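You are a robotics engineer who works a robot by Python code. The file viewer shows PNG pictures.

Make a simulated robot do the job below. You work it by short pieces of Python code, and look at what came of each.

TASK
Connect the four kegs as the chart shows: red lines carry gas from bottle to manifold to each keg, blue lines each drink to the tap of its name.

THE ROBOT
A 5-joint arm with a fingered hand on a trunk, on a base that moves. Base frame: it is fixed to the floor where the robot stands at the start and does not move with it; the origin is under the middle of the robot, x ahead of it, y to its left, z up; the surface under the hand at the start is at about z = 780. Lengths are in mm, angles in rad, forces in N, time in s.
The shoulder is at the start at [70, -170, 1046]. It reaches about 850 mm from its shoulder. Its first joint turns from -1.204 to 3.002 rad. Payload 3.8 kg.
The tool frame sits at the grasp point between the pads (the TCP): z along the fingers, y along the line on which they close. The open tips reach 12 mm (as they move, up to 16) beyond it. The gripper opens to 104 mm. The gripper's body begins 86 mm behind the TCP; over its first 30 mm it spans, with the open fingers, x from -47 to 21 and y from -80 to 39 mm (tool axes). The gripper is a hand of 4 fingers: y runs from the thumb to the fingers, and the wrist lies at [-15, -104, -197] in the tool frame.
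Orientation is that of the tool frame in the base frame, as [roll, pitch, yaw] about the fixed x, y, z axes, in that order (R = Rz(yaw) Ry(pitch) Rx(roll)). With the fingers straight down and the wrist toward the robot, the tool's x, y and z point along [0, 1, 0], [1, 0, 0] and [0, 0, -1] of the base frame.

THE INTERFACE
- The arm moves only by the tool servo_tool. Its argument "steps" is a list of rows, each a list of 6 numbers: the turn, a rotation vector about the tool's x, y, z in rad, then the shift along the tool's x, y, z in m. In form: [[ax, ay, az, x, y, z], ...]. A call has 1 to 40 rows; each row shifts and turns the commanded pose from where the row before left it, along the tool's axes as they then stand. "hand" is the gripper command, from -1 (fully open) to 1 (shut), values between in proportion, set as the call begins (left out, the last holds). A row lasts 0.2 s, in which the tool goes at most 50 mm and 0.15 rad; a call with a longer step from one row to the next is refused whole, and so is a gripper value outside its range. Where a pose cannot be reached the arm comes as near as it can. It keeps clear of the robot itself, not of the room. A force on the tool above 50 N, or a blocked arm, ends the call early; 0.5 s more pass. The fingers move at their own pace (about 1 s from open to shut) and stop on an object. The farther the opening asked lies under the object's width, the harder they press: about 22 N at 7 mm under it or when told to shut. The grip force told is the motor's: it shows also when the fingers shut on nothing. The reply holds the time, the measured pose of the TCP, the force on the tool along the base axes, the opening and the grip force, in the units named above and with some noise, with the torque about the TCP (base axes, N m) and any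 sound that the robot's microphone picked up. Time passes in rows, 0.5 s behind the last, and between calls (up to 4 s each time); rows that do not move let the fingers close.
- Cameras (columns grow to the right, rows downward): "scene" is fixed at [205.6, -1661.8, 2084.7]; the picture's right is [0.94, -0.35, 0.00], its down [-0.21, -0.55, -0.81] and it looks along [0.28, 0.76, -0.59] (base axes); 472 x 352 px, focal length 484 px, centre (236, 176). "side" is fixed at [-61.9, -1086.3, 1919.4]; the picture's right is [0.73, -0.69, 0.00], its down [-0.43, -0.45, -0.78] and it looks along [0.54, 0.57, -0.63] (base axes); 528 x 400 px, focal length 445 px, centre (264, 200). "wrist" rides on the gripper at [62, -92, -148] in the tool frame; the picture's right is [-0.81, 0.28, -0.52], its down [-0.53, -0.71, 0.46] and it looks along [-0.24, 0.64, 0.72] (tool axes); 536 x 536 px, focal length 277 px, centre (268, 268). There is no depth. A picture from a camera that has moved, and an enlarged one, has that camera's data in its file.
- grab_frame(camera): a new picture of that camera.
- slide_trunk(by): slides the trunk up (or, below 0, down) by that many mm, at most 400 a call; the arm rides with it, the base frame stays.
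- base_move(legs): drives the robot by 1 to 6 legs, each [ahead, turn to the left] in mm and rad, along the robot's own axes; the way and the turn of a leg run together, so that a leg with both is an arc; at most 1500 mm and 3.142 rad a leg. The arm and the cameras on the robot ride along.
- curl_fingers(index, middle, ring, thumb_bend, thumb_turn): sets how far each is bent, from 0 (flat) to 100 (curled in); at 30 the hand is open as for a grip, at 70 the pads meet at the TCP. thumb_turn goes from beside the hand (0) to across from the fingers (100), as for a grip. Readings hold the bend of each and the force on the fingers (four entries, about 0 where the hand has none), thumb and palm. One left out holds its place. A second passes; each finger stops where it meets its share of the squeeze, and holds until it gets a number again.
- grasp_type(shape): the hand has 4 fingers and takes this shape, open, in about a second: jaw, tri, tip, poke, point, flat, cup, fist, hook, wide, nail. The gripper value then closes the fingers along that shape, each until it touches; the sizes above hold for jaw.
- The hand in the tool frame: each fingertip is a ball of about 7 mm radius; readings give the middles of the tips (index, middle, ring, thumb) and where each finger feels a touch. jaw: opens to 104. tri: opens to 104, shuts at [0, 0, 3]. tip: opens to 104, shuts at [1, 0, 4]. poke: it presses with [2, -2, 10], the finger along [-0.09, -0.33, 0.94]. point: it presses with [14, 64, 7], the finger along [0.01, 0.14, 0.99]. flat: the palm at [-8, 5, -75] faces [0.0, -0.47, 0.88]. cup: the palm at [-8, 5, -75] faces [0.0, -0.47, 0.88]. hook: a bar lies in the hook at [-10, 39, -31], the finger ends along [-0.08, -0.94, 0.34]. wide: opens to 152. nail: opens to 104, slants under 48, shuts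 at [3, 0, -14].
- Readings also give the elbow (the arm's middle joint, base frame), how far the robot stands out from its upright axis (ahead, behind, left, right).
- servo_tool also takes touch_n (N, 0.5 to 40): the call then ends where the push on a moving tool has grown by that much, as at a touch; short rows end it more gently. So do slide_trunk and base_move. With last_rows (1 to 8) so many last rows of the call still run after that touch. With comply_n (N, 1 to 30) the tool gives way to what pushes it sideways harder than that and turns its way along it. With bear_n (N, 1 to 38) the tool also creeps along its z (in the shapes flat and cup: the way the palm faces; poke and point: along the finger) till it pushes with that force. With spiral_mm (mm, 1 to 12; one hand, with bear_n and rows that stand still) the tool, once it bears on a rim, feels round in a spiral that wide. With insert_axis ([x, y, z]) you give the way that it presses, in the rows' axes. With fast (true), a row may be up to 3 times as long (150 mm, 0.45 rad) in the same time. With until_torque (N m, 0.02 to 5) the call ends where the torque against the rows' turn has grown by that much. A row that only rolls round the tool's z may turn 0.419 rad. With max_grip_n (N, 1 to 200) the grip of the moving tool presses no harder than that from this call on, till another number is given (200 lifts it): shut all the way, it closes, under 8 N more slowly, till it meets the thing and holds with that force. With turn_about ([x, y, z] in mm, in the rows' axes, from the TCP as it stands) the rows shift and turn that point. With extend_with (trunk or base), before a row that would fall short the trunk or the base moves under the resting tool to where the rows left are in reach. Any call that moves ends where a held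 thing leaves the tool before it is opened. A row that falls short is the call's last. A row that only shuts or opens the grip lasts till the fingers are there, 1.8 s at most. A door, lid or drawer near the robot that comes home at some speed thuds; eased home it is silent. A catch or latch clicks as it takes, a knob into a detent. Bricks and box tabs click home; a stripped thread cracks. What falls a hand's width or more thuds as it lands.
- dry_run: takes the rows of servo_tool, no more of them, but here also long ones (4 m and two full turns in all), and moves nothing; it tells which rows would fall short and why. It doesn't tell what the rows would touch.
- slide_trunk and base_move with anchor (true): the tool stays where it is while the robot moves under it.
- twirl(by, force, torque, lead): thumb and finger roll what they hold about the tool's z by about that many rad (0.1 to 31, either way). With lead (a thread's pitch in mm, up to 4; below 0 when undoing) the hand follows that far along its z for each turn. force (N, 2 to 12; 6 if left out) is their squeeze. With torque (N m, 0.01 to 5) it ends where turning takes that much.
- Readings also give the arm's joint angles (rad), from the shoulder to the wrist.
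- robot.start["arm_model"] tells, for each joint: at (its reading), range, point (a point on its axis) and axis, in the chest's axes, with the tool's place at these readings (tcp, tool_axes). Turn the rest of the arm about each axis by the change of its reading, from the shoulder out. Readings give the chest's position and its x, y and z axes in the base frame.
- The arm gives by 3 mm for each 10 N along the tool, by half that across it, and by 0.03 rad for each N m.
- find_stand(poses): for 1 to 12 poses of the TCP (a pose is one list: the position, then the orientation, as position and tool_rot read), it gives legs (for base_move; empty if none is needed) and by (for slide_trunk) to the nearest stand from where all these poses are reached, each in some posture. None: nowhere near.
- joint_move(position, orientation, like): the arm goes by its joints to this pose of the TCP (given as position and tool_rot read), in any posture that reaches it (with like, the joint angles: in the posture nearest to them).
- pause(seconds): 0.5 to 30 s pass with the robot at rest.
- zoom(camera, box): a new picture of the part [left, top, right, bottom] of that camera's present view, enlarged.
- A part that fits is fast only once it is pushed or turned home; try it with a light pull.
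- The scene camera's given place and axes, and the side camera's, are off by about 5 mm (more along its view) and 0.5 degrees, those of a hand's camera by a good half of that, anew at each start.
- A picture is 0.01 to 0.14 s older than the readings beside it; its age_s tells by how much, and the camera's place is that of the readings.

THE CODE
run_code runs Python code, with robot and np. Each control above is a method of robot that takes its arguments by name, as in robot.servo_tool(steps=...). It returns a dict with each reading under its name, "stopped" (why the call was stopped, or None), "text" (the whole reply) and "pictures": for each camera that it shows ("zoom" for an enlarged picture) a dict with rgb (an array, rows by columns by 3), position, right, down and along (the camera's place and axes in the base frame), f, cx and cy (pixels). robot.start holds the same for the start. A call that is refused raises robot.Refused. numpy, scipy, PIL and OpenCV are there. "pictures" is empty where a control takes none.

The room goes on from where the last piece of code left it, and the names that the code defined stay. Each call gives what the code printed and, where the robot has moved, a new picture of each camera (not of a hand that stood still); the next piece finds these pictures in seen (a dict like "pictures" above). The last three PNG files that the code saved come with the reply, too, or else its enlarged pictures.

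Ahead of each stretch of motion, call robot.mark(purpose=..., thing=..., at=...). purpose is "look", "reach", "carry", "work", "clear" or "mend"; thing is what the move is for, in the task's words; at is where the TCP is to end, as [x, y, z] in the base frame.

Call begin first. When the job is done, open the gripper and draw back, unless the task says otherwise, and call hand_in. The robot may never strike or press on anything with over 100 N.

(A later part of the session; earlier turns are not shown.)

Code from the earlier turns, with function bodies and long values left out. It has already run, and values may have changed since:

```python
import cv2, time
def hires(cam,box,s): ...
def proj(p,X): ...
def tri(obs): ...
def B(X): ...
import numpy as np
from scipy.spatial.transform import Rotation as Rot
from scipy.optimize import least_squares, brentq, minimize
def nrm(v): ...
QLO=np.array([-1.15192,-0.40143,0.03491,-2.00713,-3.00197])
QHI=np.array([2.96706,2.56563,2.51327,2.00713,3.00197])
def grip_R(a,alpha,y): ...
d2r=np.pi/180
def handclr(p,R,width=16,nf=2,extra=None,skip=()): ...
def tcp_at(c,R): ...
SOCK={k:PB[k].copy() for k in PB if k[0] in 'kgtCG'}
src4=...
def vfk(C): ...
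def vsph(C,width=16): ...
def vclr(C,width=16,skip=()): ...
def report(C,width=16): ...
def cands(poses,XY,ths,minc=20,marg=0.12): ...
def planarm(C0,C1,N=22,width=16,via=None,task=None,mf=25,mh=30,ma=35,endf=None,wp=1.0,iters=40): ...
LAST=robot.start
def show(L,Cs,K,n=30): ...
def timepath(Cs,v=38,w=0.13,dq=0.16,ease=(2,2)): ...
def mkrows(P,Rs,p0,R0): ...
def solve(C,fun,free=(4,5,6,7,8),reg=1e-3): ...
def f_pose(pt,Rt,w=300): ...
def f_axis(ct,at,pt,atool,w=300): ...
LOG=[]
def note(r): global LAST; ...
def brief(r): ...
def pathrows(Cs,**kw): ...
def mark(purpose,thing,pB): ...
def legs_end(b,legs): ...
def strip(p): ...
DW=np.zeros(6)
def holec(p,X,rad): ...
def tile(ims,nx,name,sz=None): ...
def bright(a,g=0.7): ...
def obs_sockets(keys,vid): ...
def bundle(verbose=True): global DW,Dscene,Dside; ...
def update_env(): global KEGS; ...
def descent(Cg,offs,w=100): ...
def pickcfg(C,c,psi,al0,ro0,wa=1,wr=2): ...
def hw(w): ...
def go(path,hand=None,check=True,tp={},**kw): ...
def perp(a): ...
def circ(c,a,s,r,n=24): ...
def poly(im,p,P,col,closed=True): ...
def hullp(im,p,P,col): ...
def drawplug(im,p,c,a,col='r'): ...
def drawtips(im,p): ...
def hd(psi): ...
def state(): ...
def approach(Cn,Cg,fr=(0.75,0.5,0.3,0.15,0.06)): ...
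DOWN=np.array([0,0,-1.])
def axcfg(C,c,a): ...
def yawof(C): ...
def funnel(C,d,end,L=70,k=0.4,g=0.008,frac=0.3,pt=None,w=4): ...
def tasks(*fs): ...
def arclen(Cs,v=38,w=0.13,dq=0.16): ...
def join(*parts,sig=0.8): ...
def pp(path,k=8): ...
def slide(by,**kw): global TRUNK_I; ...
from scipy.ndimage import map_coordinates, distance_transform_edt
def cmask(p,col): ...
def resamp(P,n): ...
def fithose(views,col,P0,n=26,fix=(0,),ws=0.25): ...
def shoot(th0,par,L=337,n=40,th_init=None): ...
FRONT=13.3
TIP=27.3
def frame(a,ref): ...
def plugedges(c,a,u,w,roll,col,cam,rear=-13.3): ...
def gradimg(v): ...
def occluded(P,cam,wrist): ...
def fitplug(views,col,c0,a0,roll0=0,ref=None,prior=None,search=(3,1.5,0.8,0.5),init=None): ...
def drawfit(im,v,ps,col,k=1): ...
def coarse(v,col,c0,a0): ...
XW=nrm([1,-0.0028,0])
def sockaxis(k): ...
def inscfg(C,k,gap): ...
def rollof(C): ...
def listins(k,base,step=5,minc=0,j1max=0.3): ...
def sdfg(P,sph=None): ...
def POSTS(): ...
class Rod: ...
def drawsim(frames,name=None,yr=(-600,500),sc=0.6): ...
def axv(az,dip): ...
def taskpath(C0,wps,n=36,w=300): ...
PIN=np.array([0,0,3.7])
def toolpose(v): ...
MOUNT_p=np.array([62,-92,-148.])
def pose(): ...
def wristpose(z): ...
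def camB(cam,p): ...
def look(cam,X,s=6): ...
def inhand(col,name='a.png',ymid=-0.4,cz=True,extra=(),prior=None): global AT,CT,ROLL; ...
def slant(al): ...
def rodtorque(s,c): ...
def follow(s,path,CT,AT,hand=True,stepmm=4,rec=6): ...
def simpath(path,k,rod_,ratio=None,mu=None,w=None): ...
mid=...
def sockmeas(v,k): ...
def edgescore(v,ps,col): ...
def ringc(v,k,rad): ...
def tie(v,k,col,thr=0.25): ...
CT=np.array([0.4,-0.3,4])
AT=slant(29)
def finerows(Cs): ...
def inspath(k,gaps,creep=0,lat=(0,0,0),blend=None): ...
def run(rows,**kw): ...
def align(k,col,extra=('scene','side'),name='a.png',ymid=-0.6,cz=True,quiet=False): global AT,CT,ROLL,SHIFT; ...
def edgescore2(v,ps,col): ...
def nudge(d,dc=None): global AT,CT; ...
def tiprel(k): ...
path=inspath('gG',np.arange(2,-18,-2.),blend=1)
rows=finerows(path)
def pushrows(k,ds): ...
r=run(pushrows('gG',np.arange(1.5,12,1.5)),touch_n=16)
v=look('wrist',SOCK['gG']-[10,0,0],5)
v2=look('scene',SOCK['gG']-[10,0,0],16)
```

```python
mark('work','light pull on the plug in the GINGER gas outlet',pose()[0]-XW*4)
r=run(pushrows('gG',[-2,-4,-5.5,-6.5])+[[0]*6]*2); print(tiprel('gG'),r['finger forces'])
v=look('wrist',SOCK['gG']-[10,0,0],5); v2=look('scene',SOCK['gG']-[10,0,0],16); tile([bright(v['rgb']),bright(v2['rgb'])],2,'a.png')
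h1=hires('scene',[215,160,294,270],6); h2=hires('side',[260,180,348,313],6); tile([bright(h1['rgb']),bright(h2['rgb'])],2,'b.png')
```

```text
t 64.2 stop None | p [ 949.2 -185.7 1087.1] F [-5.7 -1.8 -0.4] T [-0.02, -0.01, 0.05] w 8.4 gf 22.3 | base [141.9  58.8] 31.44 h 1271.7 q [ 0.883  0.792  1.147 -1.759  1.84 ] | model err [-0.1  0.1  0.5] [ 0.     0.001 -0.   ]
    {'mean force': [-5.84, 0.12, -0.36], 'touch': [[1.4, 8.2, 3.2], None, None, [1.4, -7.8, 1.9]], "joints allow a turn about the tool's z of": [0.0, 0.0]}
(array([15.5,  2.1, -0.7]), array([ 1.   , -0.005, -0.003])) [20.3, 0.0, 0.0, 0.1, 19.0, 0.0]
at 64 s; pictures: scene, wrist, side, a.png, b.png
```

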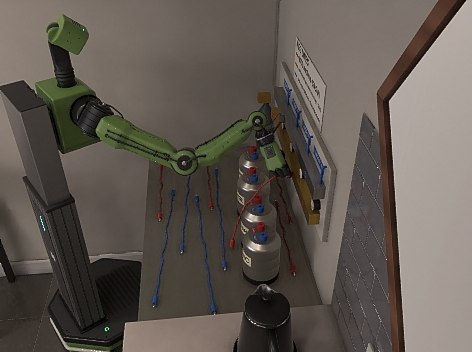

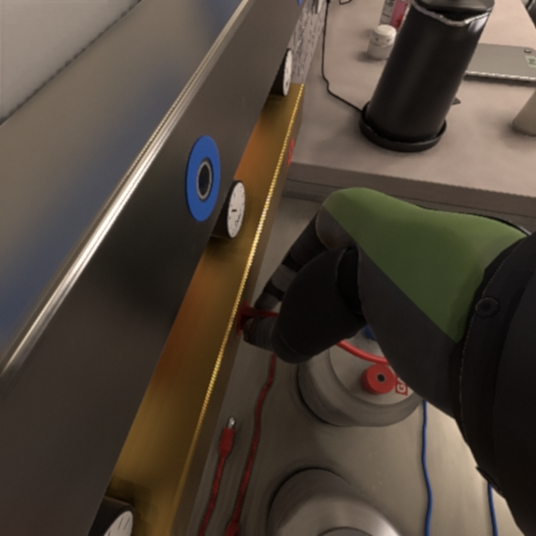

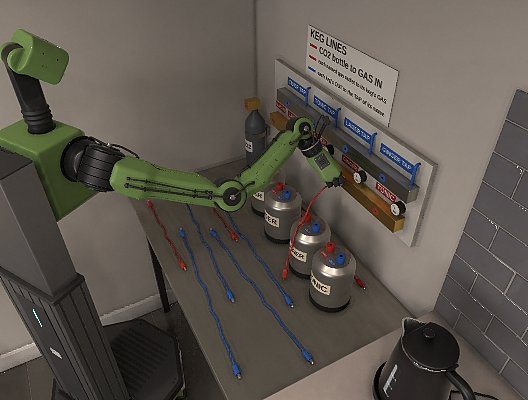

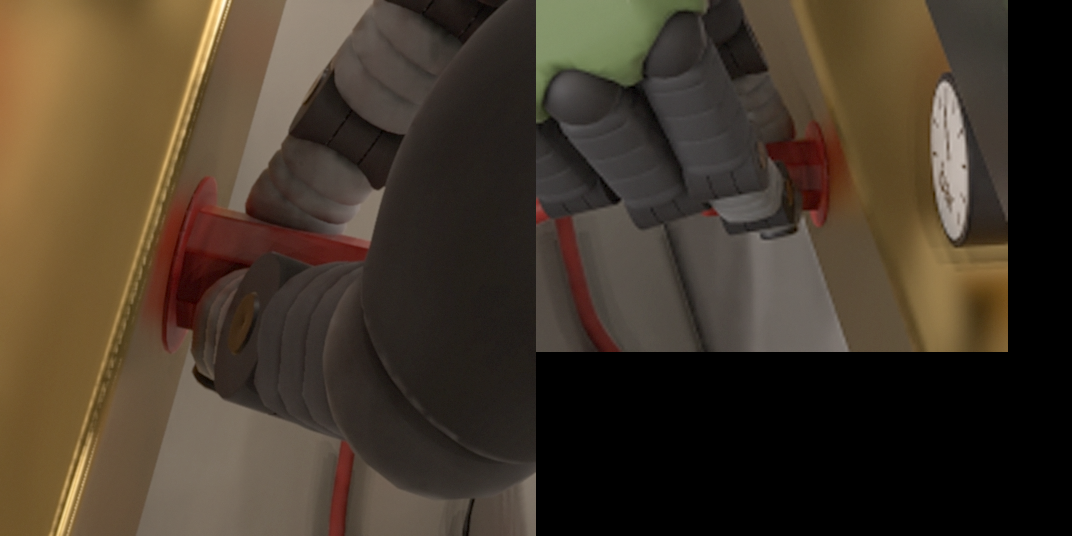

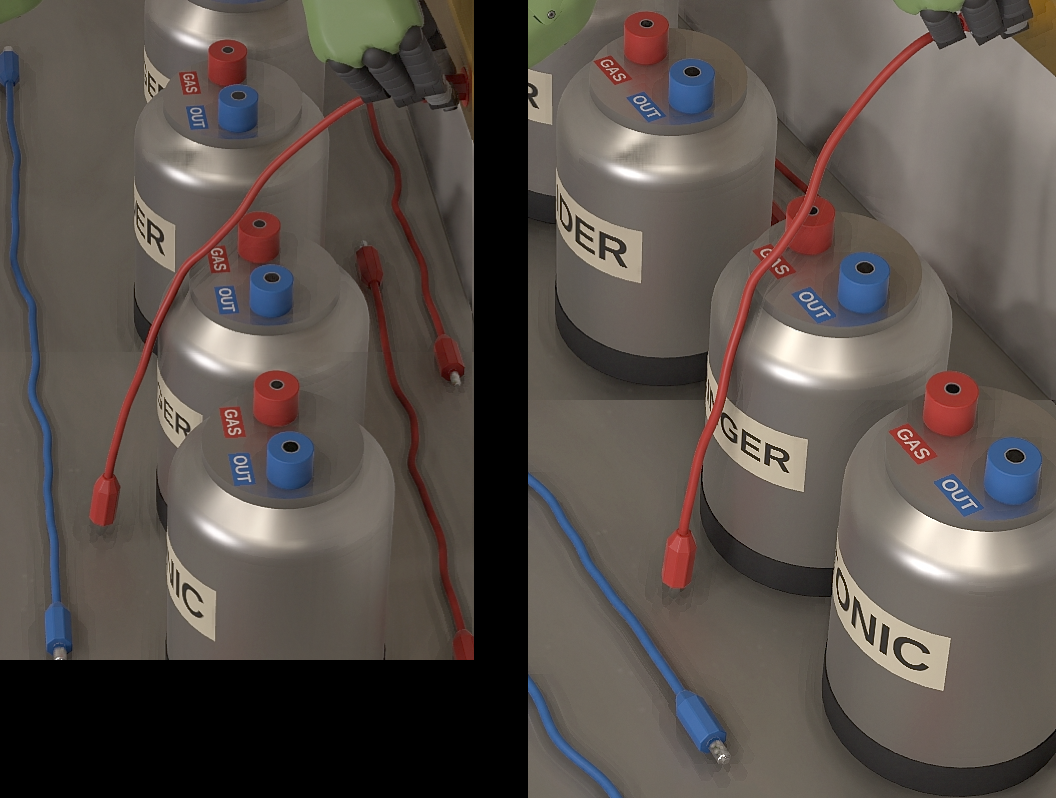

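```python
r=run(pushrows('gG',[-2,-4,-6])+[[0]*6]*2); print(tiprel('gG'),r['finger forces'])
v=look('wrist',SOCK['gG']-[10,0,0],5); v2=look('scene',SOCK['gG']-[10,0,0],16); tile([bright(v['rgb']),bright(v2['rgb'])],2,'a.png')
vs=[camB('scene',h1),camB('side',h2)]
e,err=tri([(vs[0],104,502),(vs[1],678-528,563)]); e1,err=tri([(vs[0],110,472),(vs[1],683-528,532)]); print(e,e1,err)
```

```text
t 65.3 stop None | p [ 947.5 -184.3 1086.3] F [5.4 0.4 0.4] T [-0.01, -0.06, 0.1] w 8.5 gf 22.3 | base [144.8  59.9] 31.47 h 1273.4 q [ 0.852  0.799  1.192 -1.768  1.848] | model err [-0.9  0.4 -2.5] [ 0.     0.    -0.004]
    {'mean force': [3.95, -1.29, 1.04], 'touch': [[0.7, 6.6, 2.3], None, None, [3.0, -8.6, 2.7]], "joints allow a turn about the tool's z of": [0.0, 0.0]}
(array([12.3,  2.3, -0.3]), array([ 1.   , -0.001,  0.008])) [19.1, 0.1, 0.0, 0.0, 19.2, 0.0]
[ 741.20437711 -230.10882167  810.10456359] [ 745.11219759 -227.80686838  832.14334662] [np.float64(1.273031368685944), np.float64(1.2730313686858312)]
at 65 s; pictures: scene, wrist, side, a.png
```

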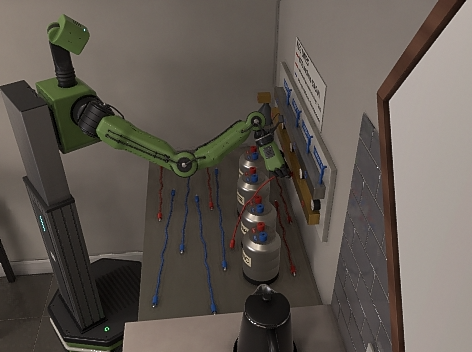

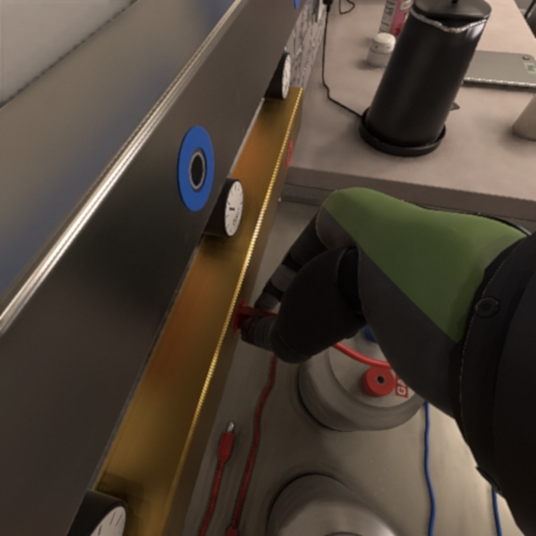

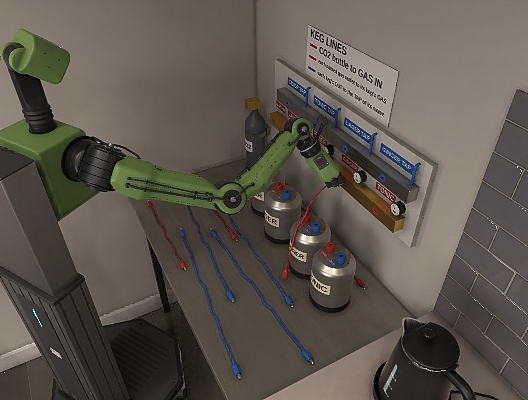

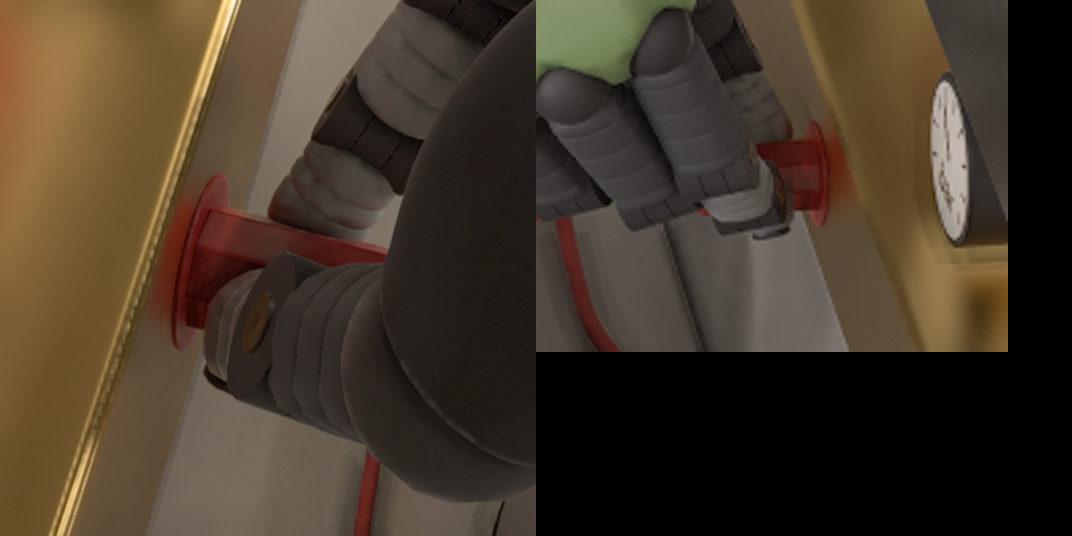

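```python
PC=e.copy(); PA=nrm(e-e1); print(PC,PA)
H3=fithose(vs,'r',[e1,[770,-215,950],[850,-195,1050],SOCK['gG']-XW*34.8],fix=(0,-1),ws=0.2); print(H3[::3].round().T,np.linalg.norm(np.diff(H3,axis=0),axis=1).sum())
def hangposes(c,a,als,back=3,step=10):
    out=[]
    for al in als:
        for y in range(-120,121,step):
            R=grip_R(a,al*d2r,np.array([-np.sin(y*d2r),np.cos(y*d2r),0])); p=tcp_at(c-back*a,R)
            f,hh=handclr(p,R,30)
            if min(f[0],hh[0])>8: out.append(((al,y),p,R))
    return out
Cn=state(); print(Cn.round(2))
L,Cs,K=cands(hangposes(PC,PA,(35,)),[Cn[:2]],[Cn[2]]); show(L,Cs,K)
CT,AT=PIN+3*slant(35),slant(35); listins('kGg',Cn,step=10,minc=10,j1max=2)
```

```text
[ 741.20437711 -230.10882167  810.10456359] [-0.17367611 -0.1023062  -0.97947437]
[[ 745.  753.  765.  777.  796.  824.  848.  878.  914.]
 [-228. -225. -224. -218. -208. -204. -191. -185. -184.]
 [ 832.  871.  909.  946.  980. 1007. 1035. 1060. 1078.]] 334.02804707444915
[ 143.41   59.73    0.55 1271.93    0.85    0.8     1.19   -1.77    1.85]
(35, -30) [143.  60.] 31 1379 [-0.4   0.77  1.32 -0.16 -0.3 ] 141
(35, -20) [143.  60.] 31 1317 [-0.61  1.03  1.49 -0.07 -0.08] 143
(35, -10) [143.  60.] 31 1298 [-0.69  1.15  1.45  0.15 -0.03] 129
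(35, 0) [143.  60.] 31 1279 [-0.75  1.25  1.38  0.38 -0.02] 107
(35, 10) [143.  60.] 31 1256 [-0.79  1.34  1.3   0.61 -0.02] 84
(35, 20) [143.  60.] 31 1226 [-0.82  1.43  1.21  0.85 -0.03] 60
(35, 30) [143.  60.] 31 1190 [-0.84  1.51  1.11  1.09 -0.05] 34
   -70 1250 [ 0.13  0.98  1.88 -1.48  0.01] turn -3.6 0.0 hand 71 arm 149
   -60 1310 [-0.08  1.02  1.85 -1.19  0.1 ] turn -7.1 0.0 hand 73 arm 166
   -50 1295 [-0.74  1.8   1.9  -0.93  1.03] turn 0.7 22.4 hand 78 arm 174
   -50 1339 [-0.23  1.1   1.82 -0.94  0.17] turn -11.7 0.0 hand 77 arm 177
   -30 1459 [-0.26  0.9   1.43 -0.23 -0.15] turn 4.9 0.0 hand 82 arm 172
   -20 1408 [-0.42  1.15  1.51 -0.07  0.03] turn 20.7 0.0 hand 80 arm 167
   -10 1393 [-0.49  1.25  1.44  0.16  0.06] turn 16.2 0.0 hand 78 arm 164
   0 1372 [-0.53  1.34  1.36  0.4   0.07] turn 12.4 0.0 hand 77 arm 150
   10 763 [-0.19  2.31  0.49  1.52  1.01] turn -7.9 0.0 hand 75 arm 19
   10 1342 [-0.55  1.43  1.27  0.64  0.07] turn 9.4 0.0 hand 75 arm 133
   20 825 [-0.16  2.19  0.62  1.55  0.85] turn -6.1 0.0 hand 73 arm 57
   20 1301 [-0.56  1.53  1.16  0.89  0.08] turn 6.9 0.0 hand 73 arm 119
   30 902 [-0.2   2.07  0.69  1.6   0.65] turn -4.7 0.0 hand 63 arm 108
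   30 1241 [-0.55  1.64  1.04  1.16  0.1 ] turn 4.4 0.0 hand 63 arm 110
   40 1053 [-0.37  1.88  0.79  1.59  0.32] turn -1.3 0.0 hand 56 arm 107
   40 1104 [-0.44  1.82  0.84  1.53  0.23] turn 0.1 0.0 hand 56 arm 107
at 65 s; pictures: none, as the robot has not moved
```

```python
def hangcfg(C,c,a,al=35,back=3):
    at=slant(al); return solve(C,f_axis(c,a,PIN+back*at,at))
Ch,e_=hangcfg(np.r_[Cn[:4],-0.76,1.28,1.36,0.45,-0.02],PC,PA); print(Ch[4:].round(2),e_,yawof(Ch),report(Ch,34))
Ck,e_=inscfg(np.r_[Cn[:4],-0.56,1.58,1.1,1.03,0.09],'kGg',14); print(Ck[4:].round(2),e_,yawof(Ck))
def anchored(Hh,k,L=337):
    """Hh runs from the free plug to the plugged one"""
    a=sockaxis(k); rd=Rod(Hh,L); rd.anchor=(SOCK[k]-FRONT*a,a); rd.m[-3]=0; return rd
rod2=anchored(H3,'gG'); rod2.rest(PC,PA,n=15)
outs=[]
for wps in ([([745,-225,900],PA),([765,-205,1010],DOWN),([815,-192,1045],DOWN)],
            [([735,-215,890],PA),([735,-170,1000],DOWN),([790,-150,1055],DOWN)],
            [([735,-235,890],PA),([745,-260,1010],DOWN),([810,-240,1060],DOWN)]):
    pa=taskpath(Ch,wps+[(SOCK['kGg']+[0,0,TIP+14],DOWN)]); print(report(pa,12))
    fr,rd=simpath(pa,'kGg',rod2); outs.append(drawsim(fr,yr=(-450,50),sc=0.9)); print(rd.X[::3].round().T)
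tile(outs,3,'a.png')
```

```text
[-0.76  1.28  1.36  0.46 -0.02] 1.1405113224943618e-05 4.278421287136763 fing 22@0 hand 63@0 arm 102@0 body 295@0 self 260@0 cam 90@0 jlim 0.39
[-0.55  1.63  1.05  1.15  0.1 ] 0.00010416590724115457 29.741576988679714
ik err 0.0 max joint step 0.08
fing 15@17 hand 50@8 arm 85@7 body 295@0 self 260@0 cam 90@22 jlim 0.31
free end (array([ 951., -186., 1083.]), array([ 1., -0.,  0.])) torque about y [-0.02 -0.1  -0.17 -0.21 -0.23 -0.23 -0.22 -0.2  -0.15 -0.16 -0.28 -0.47]
[[ 843.  833.  798.  776.  807.  850.  885.  929.  976.]
 [-188. -189. -179. -138. -109. -129. -166. -186. -187.]
 [1006. 1058. 1091. 1100. 1084. 1074. 1078. 1083. 1083.]]
ik err 0.1 max joint step 0.09
fing 23@0 hand 54@6 arm 85@7 body 295@0 self 260@0 cam 90@20 jlim 0.30
free end (array([ 951., -186., 1083.]), array([ 1., -0.,  0.])) torque about y [-0.02 -0.1  -0.16 -0.18 -0.17 -0.16 -0.21 -0.21 -0.05  0.06  0.06 -0.34]
[[ 843.  833.  798.  777.  808.  851.  885.  929.  976.]
 [-188. -187. -198. -239. -266. -244. -207. -186. -187.]
 [1006. 1058. 1091. 1098. 1080. 1071. 1077. 1083. 1083.]]
ik err 0.1 max joint step 0.10
fing 23@0 hand 52@6 arm 87@6 body 295@0 self 260@0 cam 90@18 jlim 0.30
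free end (array([ 951., -186., 1083.]), array([ 1., -0.,  0.])) torque about y [-0.02 -0.09 -0.15 -0.17 -0.14 -0.1  -0.08 -0.11 -0.17 -0.26 -0.3  -0.47]
[[ 843.  833.  798.  776.  807.  850.  885.  929.  976.]
 [-188. -189. -179. -138. -109. -129. -166. -186. -187.]
 [1006. 1058. 1091. 1100. 1084. 1074. 1078. 1083. 1083.]]
at 65 s; pictures: a.png
```

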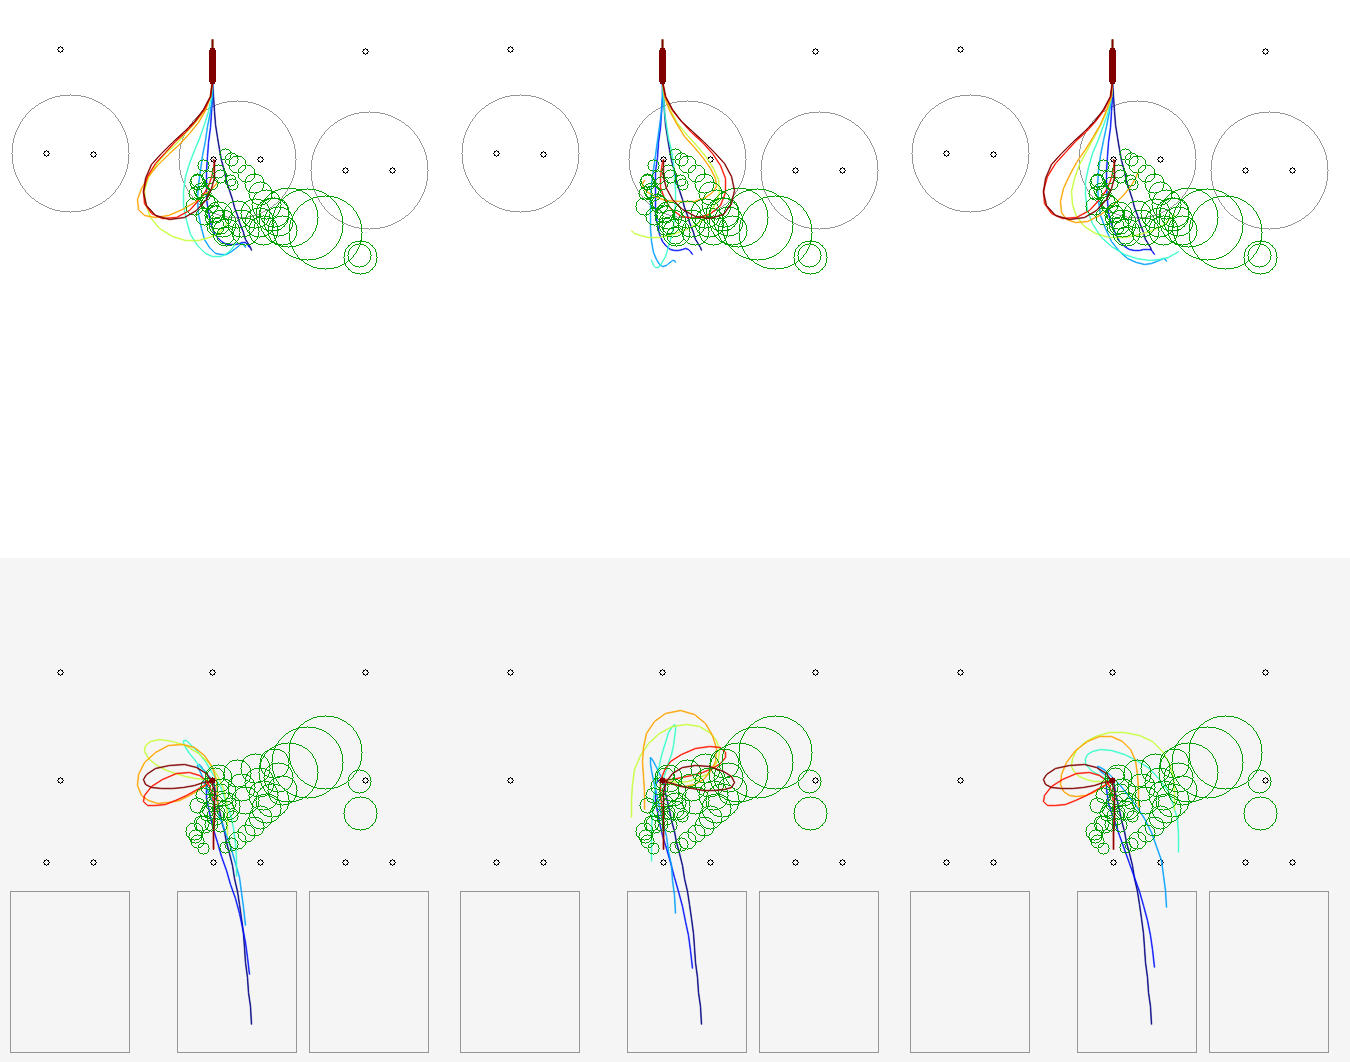

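```python
HOSES={}
def hosesph():
    if not HOSES: return None
    return np.vstack([resamp(h,int(np.linalg.norm(np.diff(h,axis=0),axis=1).sum()/15)+2) for h in HOSES.values()])
_vclr0=vclr
def vclr(C,width=16,skip=()):
    c=_vclr0(C,width,skip); Hs=hosesph()
    if Hs is None: c['hose']=np.full((len(c['p']),1),99.); return c
    p,R,Ph,rh,nF,Pa,ra,Pb,rb=vsph(C,width); P=np.concatenate([Ph,Pa[:,4:]],1); r=np.r_[rh,ra[4:]]
    from scipy.spatial import cKDTree
    c['hose']=cKDTree(Hs).query(P.reshape(-1,3))[0].reshape(len(p),-1)-r-3
    return c
def report(C,width=16):
    c=vclr(C,width); Q=np.atleast_2d(C)[:,4:]
    return ' '.join('%s %.0f@%d'%(k,c[k].min(),np.unravel_index(c[k].argmin(),c[k].shape)[0]) for k in ('fing','hand','arm','body','self','cam','hose'))+' jlim %.2f'%min((Q-QLO).min(),(QHI-Q).min())
exec(src4[src4.index('def planarm'):src4.index('CAMMIN=44')].replace("('self',30))","('self',30),('hose',mo))").replace('endf=None','mo=25'))
def pathrows(Cs,**kw):
    Ct=timepath(Cs,**kw); P,Rs=vfk(Ct)[:2]; p0,R0=pose()
    return mkrows(P[1:],Rs[1:],p0,R0),Ct
def backoff(C,ds,d=None):
    R=vfk(C)[1][0]; d=-R[:,2] if d is None else nrm(d); return descent(C,[d*x for x in ds])
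HOSES['gG']=np.vstack([PC+PA*25,H3,SOCK['gG']])
Cn=state(); out=backoff(Cn,(8,18,30,42)); pre=backoff(Ch,(8,18,30,42))
print(report(out,36),report(pre,34)); print([(Rot.from_matrix(vfk(c_)[1][0]@vfk(Ch)[1][0].T).magnitude()/d2r).round(1) for c_ in pre])
mid,cost=planarm(out[-1],pre[-1],N=22,width=36,mf=35,mh=45); path=join(Cn,out,mid); pp(path,10)
```

```text
fing 12@0 hand 41@0 arm 97@0 body 295@0 self 228@0 cam 90@0 hose 15@0 jlim 0.11 fing 29@0 hand 67@0 arm 93@2 body 295@0 self 264@0 cam 90@0 hose 9@0 jlim 0.32
Traceback (most recent call last):
  File "code67", line 25, in <module>
    print(report(out,36),report(pre,34)); print([(Rot.from_matrix(vfk(c_)[1][0]@vfk(Ch)[1][0].T).magnitude()/d2r).round(1) for c_ in pre])
                                                 ^^^^^^^^^^^^^^^^^^^^^^^^^^^^^^^^^^^^^^^^^^^^^^^^^^^^^^^^^^^^^^^^^^^^^^
AttributeError: 'float' object has no attribute 'round'
at 65 s; pictures: none, as the robot has not moved
```

```python
print([round(Rot.from_matrix(vfk(c_)[1][0]@vfk(Ch)[1][0].T).magnitude()/d2r,1) for c_ in pre])
mid,cost=planarm(out[-1],pre[-1],N=22,width=36,mf=35,mh=45); path=join(Cn,out,mid); pp(path,10)
```

```text
[3.7, 8.0, 12.5, 16.6]
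fing 8@0 hand 37@0 arm 70@39 body 295@0 self 228@0 cam 81@99 hose 3@0 jlim 0.17 rows 33
[[   0  952 -185 1084  100   -3   -8   51   15  -85   85   80  119 -177  185]
 [  14  927 -262 1064  100    1   -1   57   -7  -82   51   97  139 -164  191]
 [  28  935 -298  996   93   36   -3   61   -7  -79   11  109  137 -113  192]
 [  41  940 -303  974   74   65  -18   59   -1  -81   -9  119  130  -70  180]
 [  55  938 -295  971   43   82  -38   55    3  -83  -22  128  122  -28  160]
 [  69  925 -284  980   10   82  -57   54    5  -84  -32  138  111   15  138]
 [  83  894 -270 1000  -22   69  -69   51   15  -85  -41  147   98   63  118]
 [  96  833 -255 1008  -48   50  -73   41   29  -86  -51  153   88  110  100]
 [ 110  746 -245  937  -55   27  -79   36   37  -85  -69  147   94  128   62]
 [ 124  711 -229  840  -28    0  -96   59   24  -77  -83  136  121   90    6]]
at 65 s; pictures: none, as the robot has not moved
```

```python
def planbest(C0,C1,pts=(),nr=2,seed=0,**kw):
    rng=np.random.default_rng(seed); p0,p1=vfk(np.array([C0,C1]))[0]; m=(p0+p1)/2; Cm=(C0+C1)/2; best=[]
    tg=[None]+[np.array(x,float) for x in pts]+[np.r_[min(m[0],700)-rng.uniform(0,80),m[1]+rng.uniform(-80,80),max(m[2],950)+rng.uniform(0,120)] for _ in range(nr)]
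    for t in tg:
        via=None if t is None else [np.clip(solve(Cm,lambda p,R:p-t,reg=0.1)[0][4:],QLO+0.1,QHI-0.1)]
        best.append(planarm(C0,C1,via=via,**kw))
    print('costs',[int(b[1]) for b in best]); return min(best,key=lambda b:b[1])[0]
out=backoff(Cn,(8,18,30,42),d=[-0.75,0,0.66])
mid=planbest(out[-1],pre[-1],pts=[(720,-150,1050)],N=22,width=36,mf=35,mh=45); path=join(Cn,out,mid); pp(path,10)
```

```text
costs [64823, 43669, 43626, 43663]
fing 8@0 hand 37@0 arm 92@0 body 295@0 self 228@0 cam 90@0 hose 3@0 jlim 0.07 rows 33
[[   0  952 -185 1084  100   -3   -8   51   15  -85   85   80  119 -177  185]
 [  14  891 -179 1099   98   14  -14   45    2  -89   62   88  160 -193  169]
 [  27  850 -166 1076   89   36  -29   40  -11  -91   36   95  187 -189  150]
 [  41  811 -150 1036   68   53  -51   35  -24  -91    8  102  206 -175  131]
 [  55  775 -137  982   39   57  -72   32  -34  -88  -18  109  215 -153  113]
 [  68  749 -135  923    9   50  -86   33  -39  -86  -42  117  214 -123   96]
 [  82  741 -140  865  -19   35  -92   40  -35  -85  -61  125  198  -75   77]
 [  96  736 -148  829  -35   21  -91   48  -19  -86  -72  132  176  -19   57]
 [ 109  723 -171  820  -40   11  -91   52    2  -86  -79  136  153   34   38]
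 [ 123  711 -229  840  -28    0  -96   59   24  -77  -83  136  121   90    6]]
at 65 s; pictures: none, as the robot has not moved
```

```python
Rh=vfk(Ch)[1][0]; m=np.cross(Rh@AT,Rh[:,1])
pre=backoff(Ch,(8,16,25,35),d=-m); print([round(Rot.from_matrix(vfk(c_)[1][0]@Rh.T).magnitude()/d2r,1) for c_ in pre])
mid=planbest(out[-1],pre[-1],pts=[(700,-170,1050)],nr=0,N=22,width=36,mf=35,mh=45,mo=35); path=join(Cn,out,mid); pp(path,8)
print(vclr(path,36)['hose'].min(1)[::6].round())
rows,Ct=pathrows(path,v=34,w=0.13,ease=(3,3)); d=robot.dry_run(steps=rows); print(d['text'][:200])
if 'every row' in d['text']:
    mark('clear','red plug in the GINGER gas outlet',vfk(out[-1])[0][0])
    r=run([[0]*6],hand=hw(36))
    mark('reach','free plug of the GINGER gas line',vfk(Ch)[0][0])
    path[0]=state(); r=go(path,tp=dict(v=34,w=0.13,ease=(3,3)))
```

```text
[2.9, 5.6, 8.4, 11.3]
costs [45549, 45547]
fing 8@0 hand 37@0 arm 92@0 body 295@0 self 228@0 cam 90@0 hose 3@0 jlim 0.07 rows 34
[[   0  952 -185 1084  100   -3   -8   51   15  -85   85   80  119 -177  185]
 [  18  884 -181 1106   96   22  -17   44   -2  -90   57   91  167 -192  160]
 [  36  837 -164 1079   78   46  -43   37  -22  -90   25  101  197 -182  132]
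 [  54  796 -148 1027   45   51  -73   34  -40  -85   -6  111  213 -162  105]
 [  73  758 -140  950    5   34  -94   38  -51  -77  -39  121  216 -127   78]
 [  91  741 -137  868  -23   14  -96   50  -39  -77  -64  130  199  -68   54]
 [ 109  725 -145  824  -35    4  -94   56   -8  -83  -78  136  170    5   35]
 [ 127  707 -232  816  -25   -4  -97   63   16  -76  -84  132  127   74    1]]
[12. 26. 34. 35. 34. 34. 32. 32. 33. 40. 52. 61. 69. 70. 66. 63. 61. 58. 52. 44. 29. 25.]
would fall short: row 30, 31, 32, 33, 34, 35 (row 30: the arm can't take that pose from this posture; short by 12.0 mm and 0.087 rad; no clear posture reaches the last pose from here; with extend_with
at 65 s; pictures: scene, wrist, side
```

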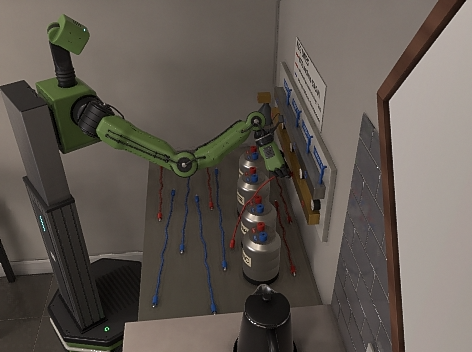

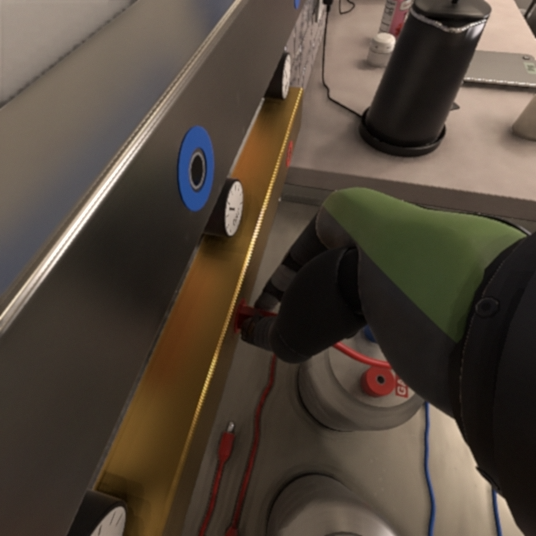

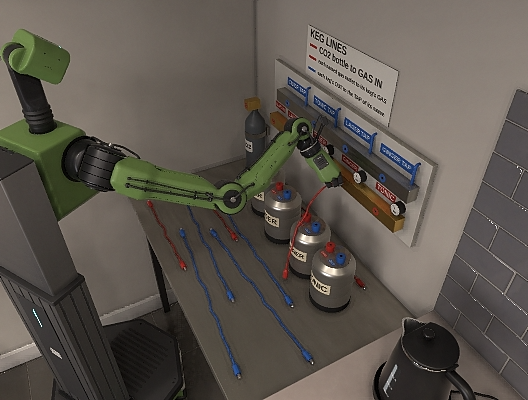

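```python
mark('clear','red plug in the GINGER gas outlet',vfk(out[-1])[0][0])
r=run([[0]*6],hand=hw(36))
Cn=state(); out=backoff(Cn,(8,18,30,42),d=[-0.75,0,0.66])
mid,cost=planarm(out[-1],pre[-1],N=22,width=36,mf=35,mh=45,mo=35); path=join(Cn,out,mid)
rows,Ct=pathrows(path,v=34,w=0.13,ease=(3,3)); d=robot.dry_run(steps=rows); print(d['text'][:300])
def sigmin(Cs):
    out=[]
    for C in np.atleast_2d(Cs):
        Cp=np.tile(C,(6,1)); Cp[1:,4:]+=np.eye(5)*1e-4; p,R=vfk(Cp)[:2]
        J=np.c_[p[1:]-p[0],300*Rot.from_matrix(R[1:]@R[0].T).as_rotvec()]/1e-4; out.append(np.linalg.svd(J)[1][-1])
    return np.array(out)
print(np.c_[np.arange(len(Ct)),Ct[:,4:]*100,sigmin(Ct)].round().astype(int)[14:].T)
```

```text
t 67.7 stop None | p [ 947.6 -186.3 1086.3] F [-0.4 -0.3  0. ] T [-0.02, 0.04, 0.0] w 36.8 gf 0.0 | base [143.1  60.4] 31.45 h 1272.8 q [ 0.853  0.799  1.19  -1.768  1.847] | model err [ 0.9 -1.6 -1.8] [ 0.002 -0.    -0.002]
    {'mean force': [0.78, -0.19, -0.21], "joints allow a turn about the tool's z of": [0.0, 0.0]}
would fall short: row 30, 31, 32, 33, 34, 35 (row 30: the arm can't take that pose from this posture; short by 11.0 mm and 0.087 rad; no clear posture reaches the last pose from here; with extend_with the robot looks for a place from which the rows are in reach)
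fingertips at the last pose, as now b
[[  14   15   16   17   18   19   20   21   22   23   24   25   26   27   28   29   30   31   32   33   34   35]
 [   0   -7  -14  -20  -27  -34  -40  -47  -52  -58  -62  -66  -70  -73  -75  -78  -79  -81  -83  -83  -84  -84]
 [ 109  111  113  115  117  119  121  124  126  128  130  132  133  134  136  136  137  137  136  134  133  132]
 [ 211  214  216  217  217  217  216  214  211  207  202  196  190  184  177  171  163  156  146  136  130  127]
 [-167 -161 -156 -149 -143 -135 -126 -116 -104  -90  -75  -59  -43  -28  -12    4   20   35   51   64   71   74]
 [ 110  105   99   94   88   83   77   72   66   61   56   52   47   43   39   35   31   25   18   10    3    1]
 [  83   74   66   58   51   44   39   36   38   44   54   67   82   97  112  124  125  127  132  136  138  139]]
at 68 s; pictures: scene, wrist, side
```

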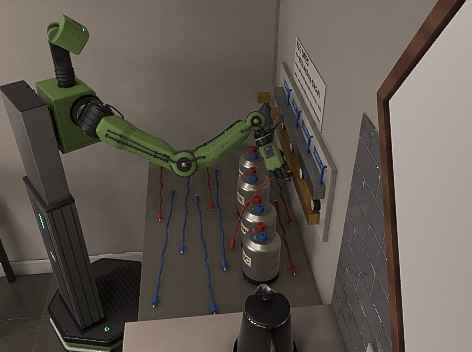

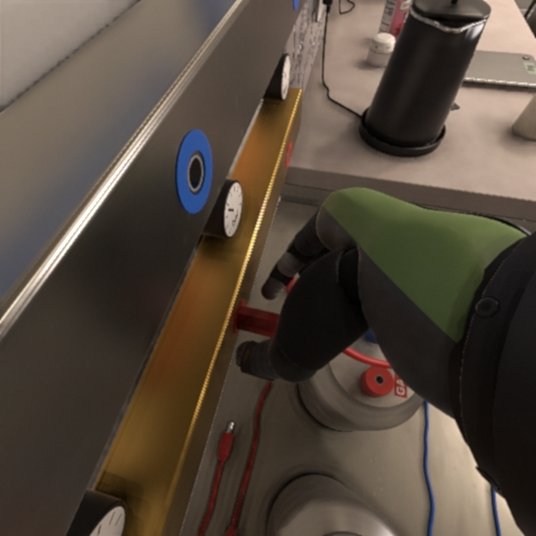

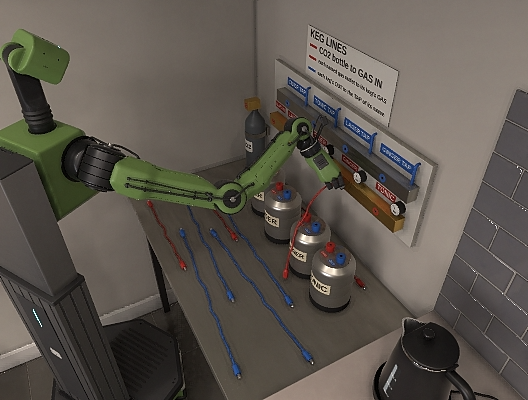

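```python
KEY='fingertips at the last pose, as now bent (base frame)'
def cmdoff(rows=None,T=None):
    d=robot.dry_run(steps=rows or [[0]*6]); p,R=T or pose(); ft=np.array(LAST['fingertips'])
    return (B(np.array(d[KEY]))-(ft@R.T+p)).mean(0).round(1),d['text'][:150]
print(cmdoff())
P_,R_=vfk(Ct)[:2]
for n in (10,20,26,29,30): print(n,cmdoff(rows[:n],(P_[n],R_[n])))
for sub in (2,):
    Cf=np.array([np.interp(np.arange(24,35.01,0.5),np.arange(36),Ct[:,j]) for j in range(9)]).T
    Cc=np.vstack([Ct[0:24:2],Cf]); Pc,Rc=vfk(Cc)[:2]
    print(robot.dry_run(steps=mkrows(Pc[1:],Rc[1:],*pose()))['text'][:250])
```

```text
(array([-2.5,  0.3,  0. ]), 'every row is in reach\nfingertips at the last pose, as now bent (base frame): [[862.0, -442.0, 1078.0], [836.0, -413.0, 1124.0], [820.0, -404.0, 1123.0')
10 (array([-2.6,  0.9,  0.5]), 'every row is in reach\nfingertips at the last pose, as now bent (base frame): [[776.0, -391.0, 1093.0], [741.0, -357.0, 1128.0], [723.0, -360.0, 1131.0')
20 (array([-3.4,  0.9,  0.9]), 'every row is in reach\nfingertips at the last pose, as now bent (base frame): [[718.0, -322.0, 955.0], [679.0, -302.0, 995.0], [673.0, -312.0, 1011.0],')
26 (array([-3.9,  1.3,  1.1]), 'every row is in reach\nfingertips at the last pose, as now bent (base frame): [[693.0, -297.0, 851.0], [657.0, -300.0, 899.0], [661.0, -308.0, 915.0], ')
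29 (array([-3.9,  1.1,  1.4]), 'every row is in reach\nfingertips at the last pose, as now bent (base frame): [[673.0, -298.0, 829.0], [641.0, -314.0, 876.0], [649.0, -322.0, 893.0], ')
30 (array([-3.7,  1.4,  1.3]), "would fall short: row 30 (row 30: the arm can't take that pose from this posture; short by 11.0 mm and 0.087 rad; no clear posture reaches the last po")
would fall short: row 24, 25, 27, 28, 29, 30, 31, 33, 34 (row 24: the arm can't take that pose from this posture; short by 7.0 mm and 0.052 rad; no clear posture reaches the last pose from here; with extend_with the robot looks for a place from which
at 68 s; pictures: scene, wrist, side
```

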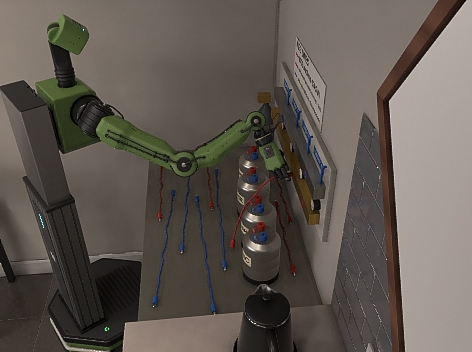

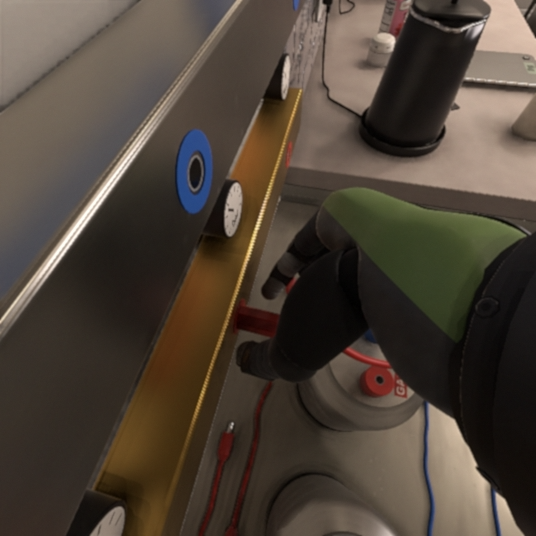

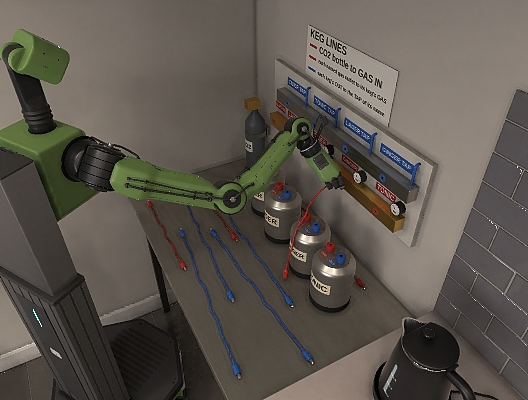

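```python
def emul(rows,T0,C0,w=300):
    p,R=T0; C=C0.copy(); out=[]
    for r_ in rows:
        for k in range(2):
            pn=p+R@np.array(r_[3:])*1000*(k+1)/2; Rn=R@Rot.from_rotvec(np.array(r_[:3])*(k+1)/2).as_matrix()
            C,e=solve(C,f_pose(pn,Rn,w),reg=0.03)
        p,R=pn,Rn; out.append(np.r_[C[4:],e])
    return np.array(out)
p,R=pose(); off=cmdoff()[0]
E=emul(rows,(p+off,R),Cn); print((E[16:]*100).round().astype(int).T)
rows2=mkrows(P_[1:],R_[1:],p+off,R); print(cmdoff(rows2,(P_[-1],R_[-1])))
for n in (10,20,29): print(n,cmdoff(rows2[:n],(P_[n],R_[n]))[0])
```

```text
[[ -21  -28  -35  -41  -47  -53  -58  -63  -67  -70  -73  -75  -78  -80  -81  -83  -84  -84  -84]
 [ 116  118  120  122  124  126  128  129  131  133  134  135  136  136  136  135  134  132  132]
 [ 218  218  218  217  215  212  208  203  197  191  185  178  171  164  156  147  137  130  127]
 [-150 -143 -135 -126 -116 -104  -91  -76  -60  -44  -28  -12    3   19   35   51   64   71   74]
 [  95   89   84   78   73   67   61   56   51   47   43   39   35   30   25   18    9    3    0]
 [   4   17   33   52   73   90   99  103  106  110  116  121  127  131  134  136  137  138  138]]
(array([-1.9,  1. ,  1.3]), 'every row is in reach\nfingertips at the last pose, as now bent (base frame): [[626.0, -376.0, 821.0], [597.0, -404.0, 865.0], [605.0, -409.0, 882.0], ')
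10 [0.  0.8 0.5]
20 [-0.8  0.8  0.9]
29 [-1.2  0.8  1.4]
at 68 s; pictures: scene, wrist, side
```

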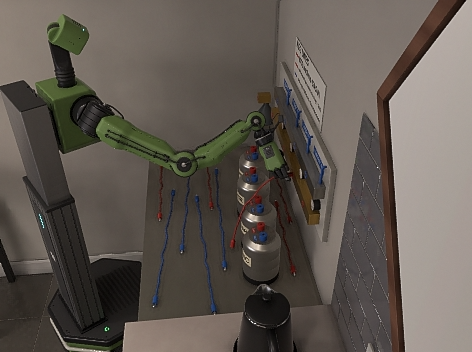

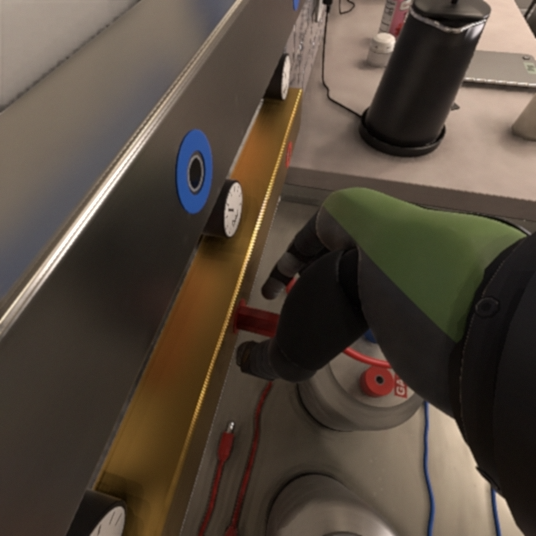

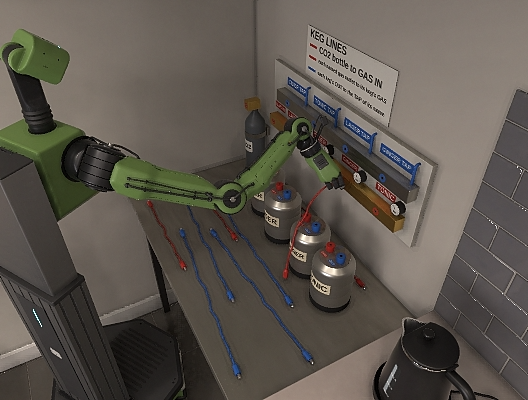

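```python
_cc={}
def cmdpose():
    if _cc.get('n')!=len(LOG):
        f=lambda row:B(np.array(robot.dry_run(steps=[row])[KEY],float)).mean(0)
        m=[f([0]*6)]+[f([*(np.eye(3)[i]*np.pi).tolist(),0,0,0]) for i in range(3)]
        x=nrm(f([0,0,0,3.0,0,0])-m[0]); y=nrm(f([0,0,0,0,3.0,0])-m[0])
        _cc.update(n=len(LOG),T=(np.mean(m,0),Rot.from_matrix(np.array([x,y,np.cross(x,y)]).T).as_matrix()))
    return _cc['T']
def pathrows(Cs,**kw):
    Ct=timepath(Cs,**kw); P,Rs=vfk(Ct)[:2]
    return mkrows(P[1:],Rs[1:],*cmdpose()),Ct
t0=time.time(); pc,Rc=cmdpose(); p,R=pose(); print(pc-p,Rot.from_matrix(Rc@R.T).as_rotvec(),time.time()-t0)
mark('reach','free plug of the GINGER gas line',vfk(Ch)[0][0])
r=go(path,tp=dict(v=34,w=0.13,ease=(3,3)))
def seeplug(col,c,a,cams=('wrist','side','scene'),name='a.png',ontable=False):
    vs=[look(cm,c,5 if cm=='wrist' else 12) for cm in cams]; ref=perp(a)[0]
    # coarse: mask centroid of the body in each view
    ps=None; best=None
    def score(c_,a_):
        s=0
        for v in vs:
            if 'm' not in v: v['m']=cv2.GaussianBlur(cmask(v,col).astype(np.float32),(0,0),v['f']/np.linalg.norm(c-v['position'])*1.0)
            sd=nrm(np.cross(a_,v['position']-c_)); S_=np.array([-11,-5,0,5,11.])
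            inn=np.array([c_+s_*a_+t*sd for s_ in S_ for t in (-6,0,6)]); ou=np.array([c_+s_*a_+t*sd for s_ in S_ for t in (-10.5,10.5)]+[c_+19*a_+t*sd for t in (-6,6)]+[c_-26*a_+t*sd for t in (-6.5,6.5)])
            P=np.vstack([inn,ou]); uv=proj(v,P)-0.5; m=map_coordinates(v['m'],[uv[:,1],uv[:,0]],order=1,cval=0); wt=np.r_[np.ones(15),-np.ones(14)]*~occluded(P,v['position'],np.linalg.norm(v['position']-c)<400)
            s+=(m*wt).sum()
        return s
    a0,u0,w0=frame(a,ref)
    def po(x): return c+x[0]*a0+x[1]*u0+x[2]*w0,nrm(a0+x[3]*u0/25+x[4]*w0/25)
    x=minimize(lambda x:-score(*po(x))+0.003*x@x,np.zeros(5),method='Nelder-Mead',options=dict(initial_simplex=np.vstack([np.zeros(5),4*np.eye(5)]),maxfev=300,xatol=0.2,fatol=0.05)).x
    c1,a1=po(x)
    F=[fitplug(vs,col,c1,a1,ro,ref=ref,search=(1.5,1,0.6),prior=[2,2,2,0.15,0.15,0.2]) for ro in (-0.26,0,0.26)]
    ps=max(F,key=lambda o:sum(edgescore2(v,o[0],col) for v in vs))[0]
    ims=[]
    for v in vs:
        im=bright(v['rgb']); drawfit(im,v,ps,col); ims.append(im)
    if name: tile(ims,3,name)
    print('plug at',ps[0].round(1),'axis',ps[1].round(3),'heading %.1f dip %.1f'%(np.degrees(np.arctan2(ps[1][1],ps[1][0])),-np.degrees(np.arcsin(ps[1][2]))),'mask fit',c1.round(1))
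    return ps[0],ps[1]
PC,PA=seeplug('r',PC,PA)
```

```text
Traceback (most recent call last):
  File "code74", line 13, in <module>
    t0=time.time(); pc,Rc=cmdpose(); p,R=pose(); print(pc-p,Rot.from_matrix(Rc@R.T).as_rotvec(),time.time()-t0)
                          ~~~~~~~^^
  File "code74", line 7, in cmdpose
    x=nrm(f([0,0,0,3.0,0,0])-m[0]); y=nrm(f([0,0,0,0,3.0,0])-m[0])
          ~^^^^^^^^^^^^^^^^^
  File "code74", line 5, in <lambda>
    f=lambda row:B(np.array(robot.dry_run(steps=[row])[KEY],float)).mean(0)
                            ~~~~~~~~~~~~~^^^^^^^^^^^^^
Refused: 3.0 is not a number from -1.5 to 1.5
at 68 s; pictures: scene, wrist, side
```

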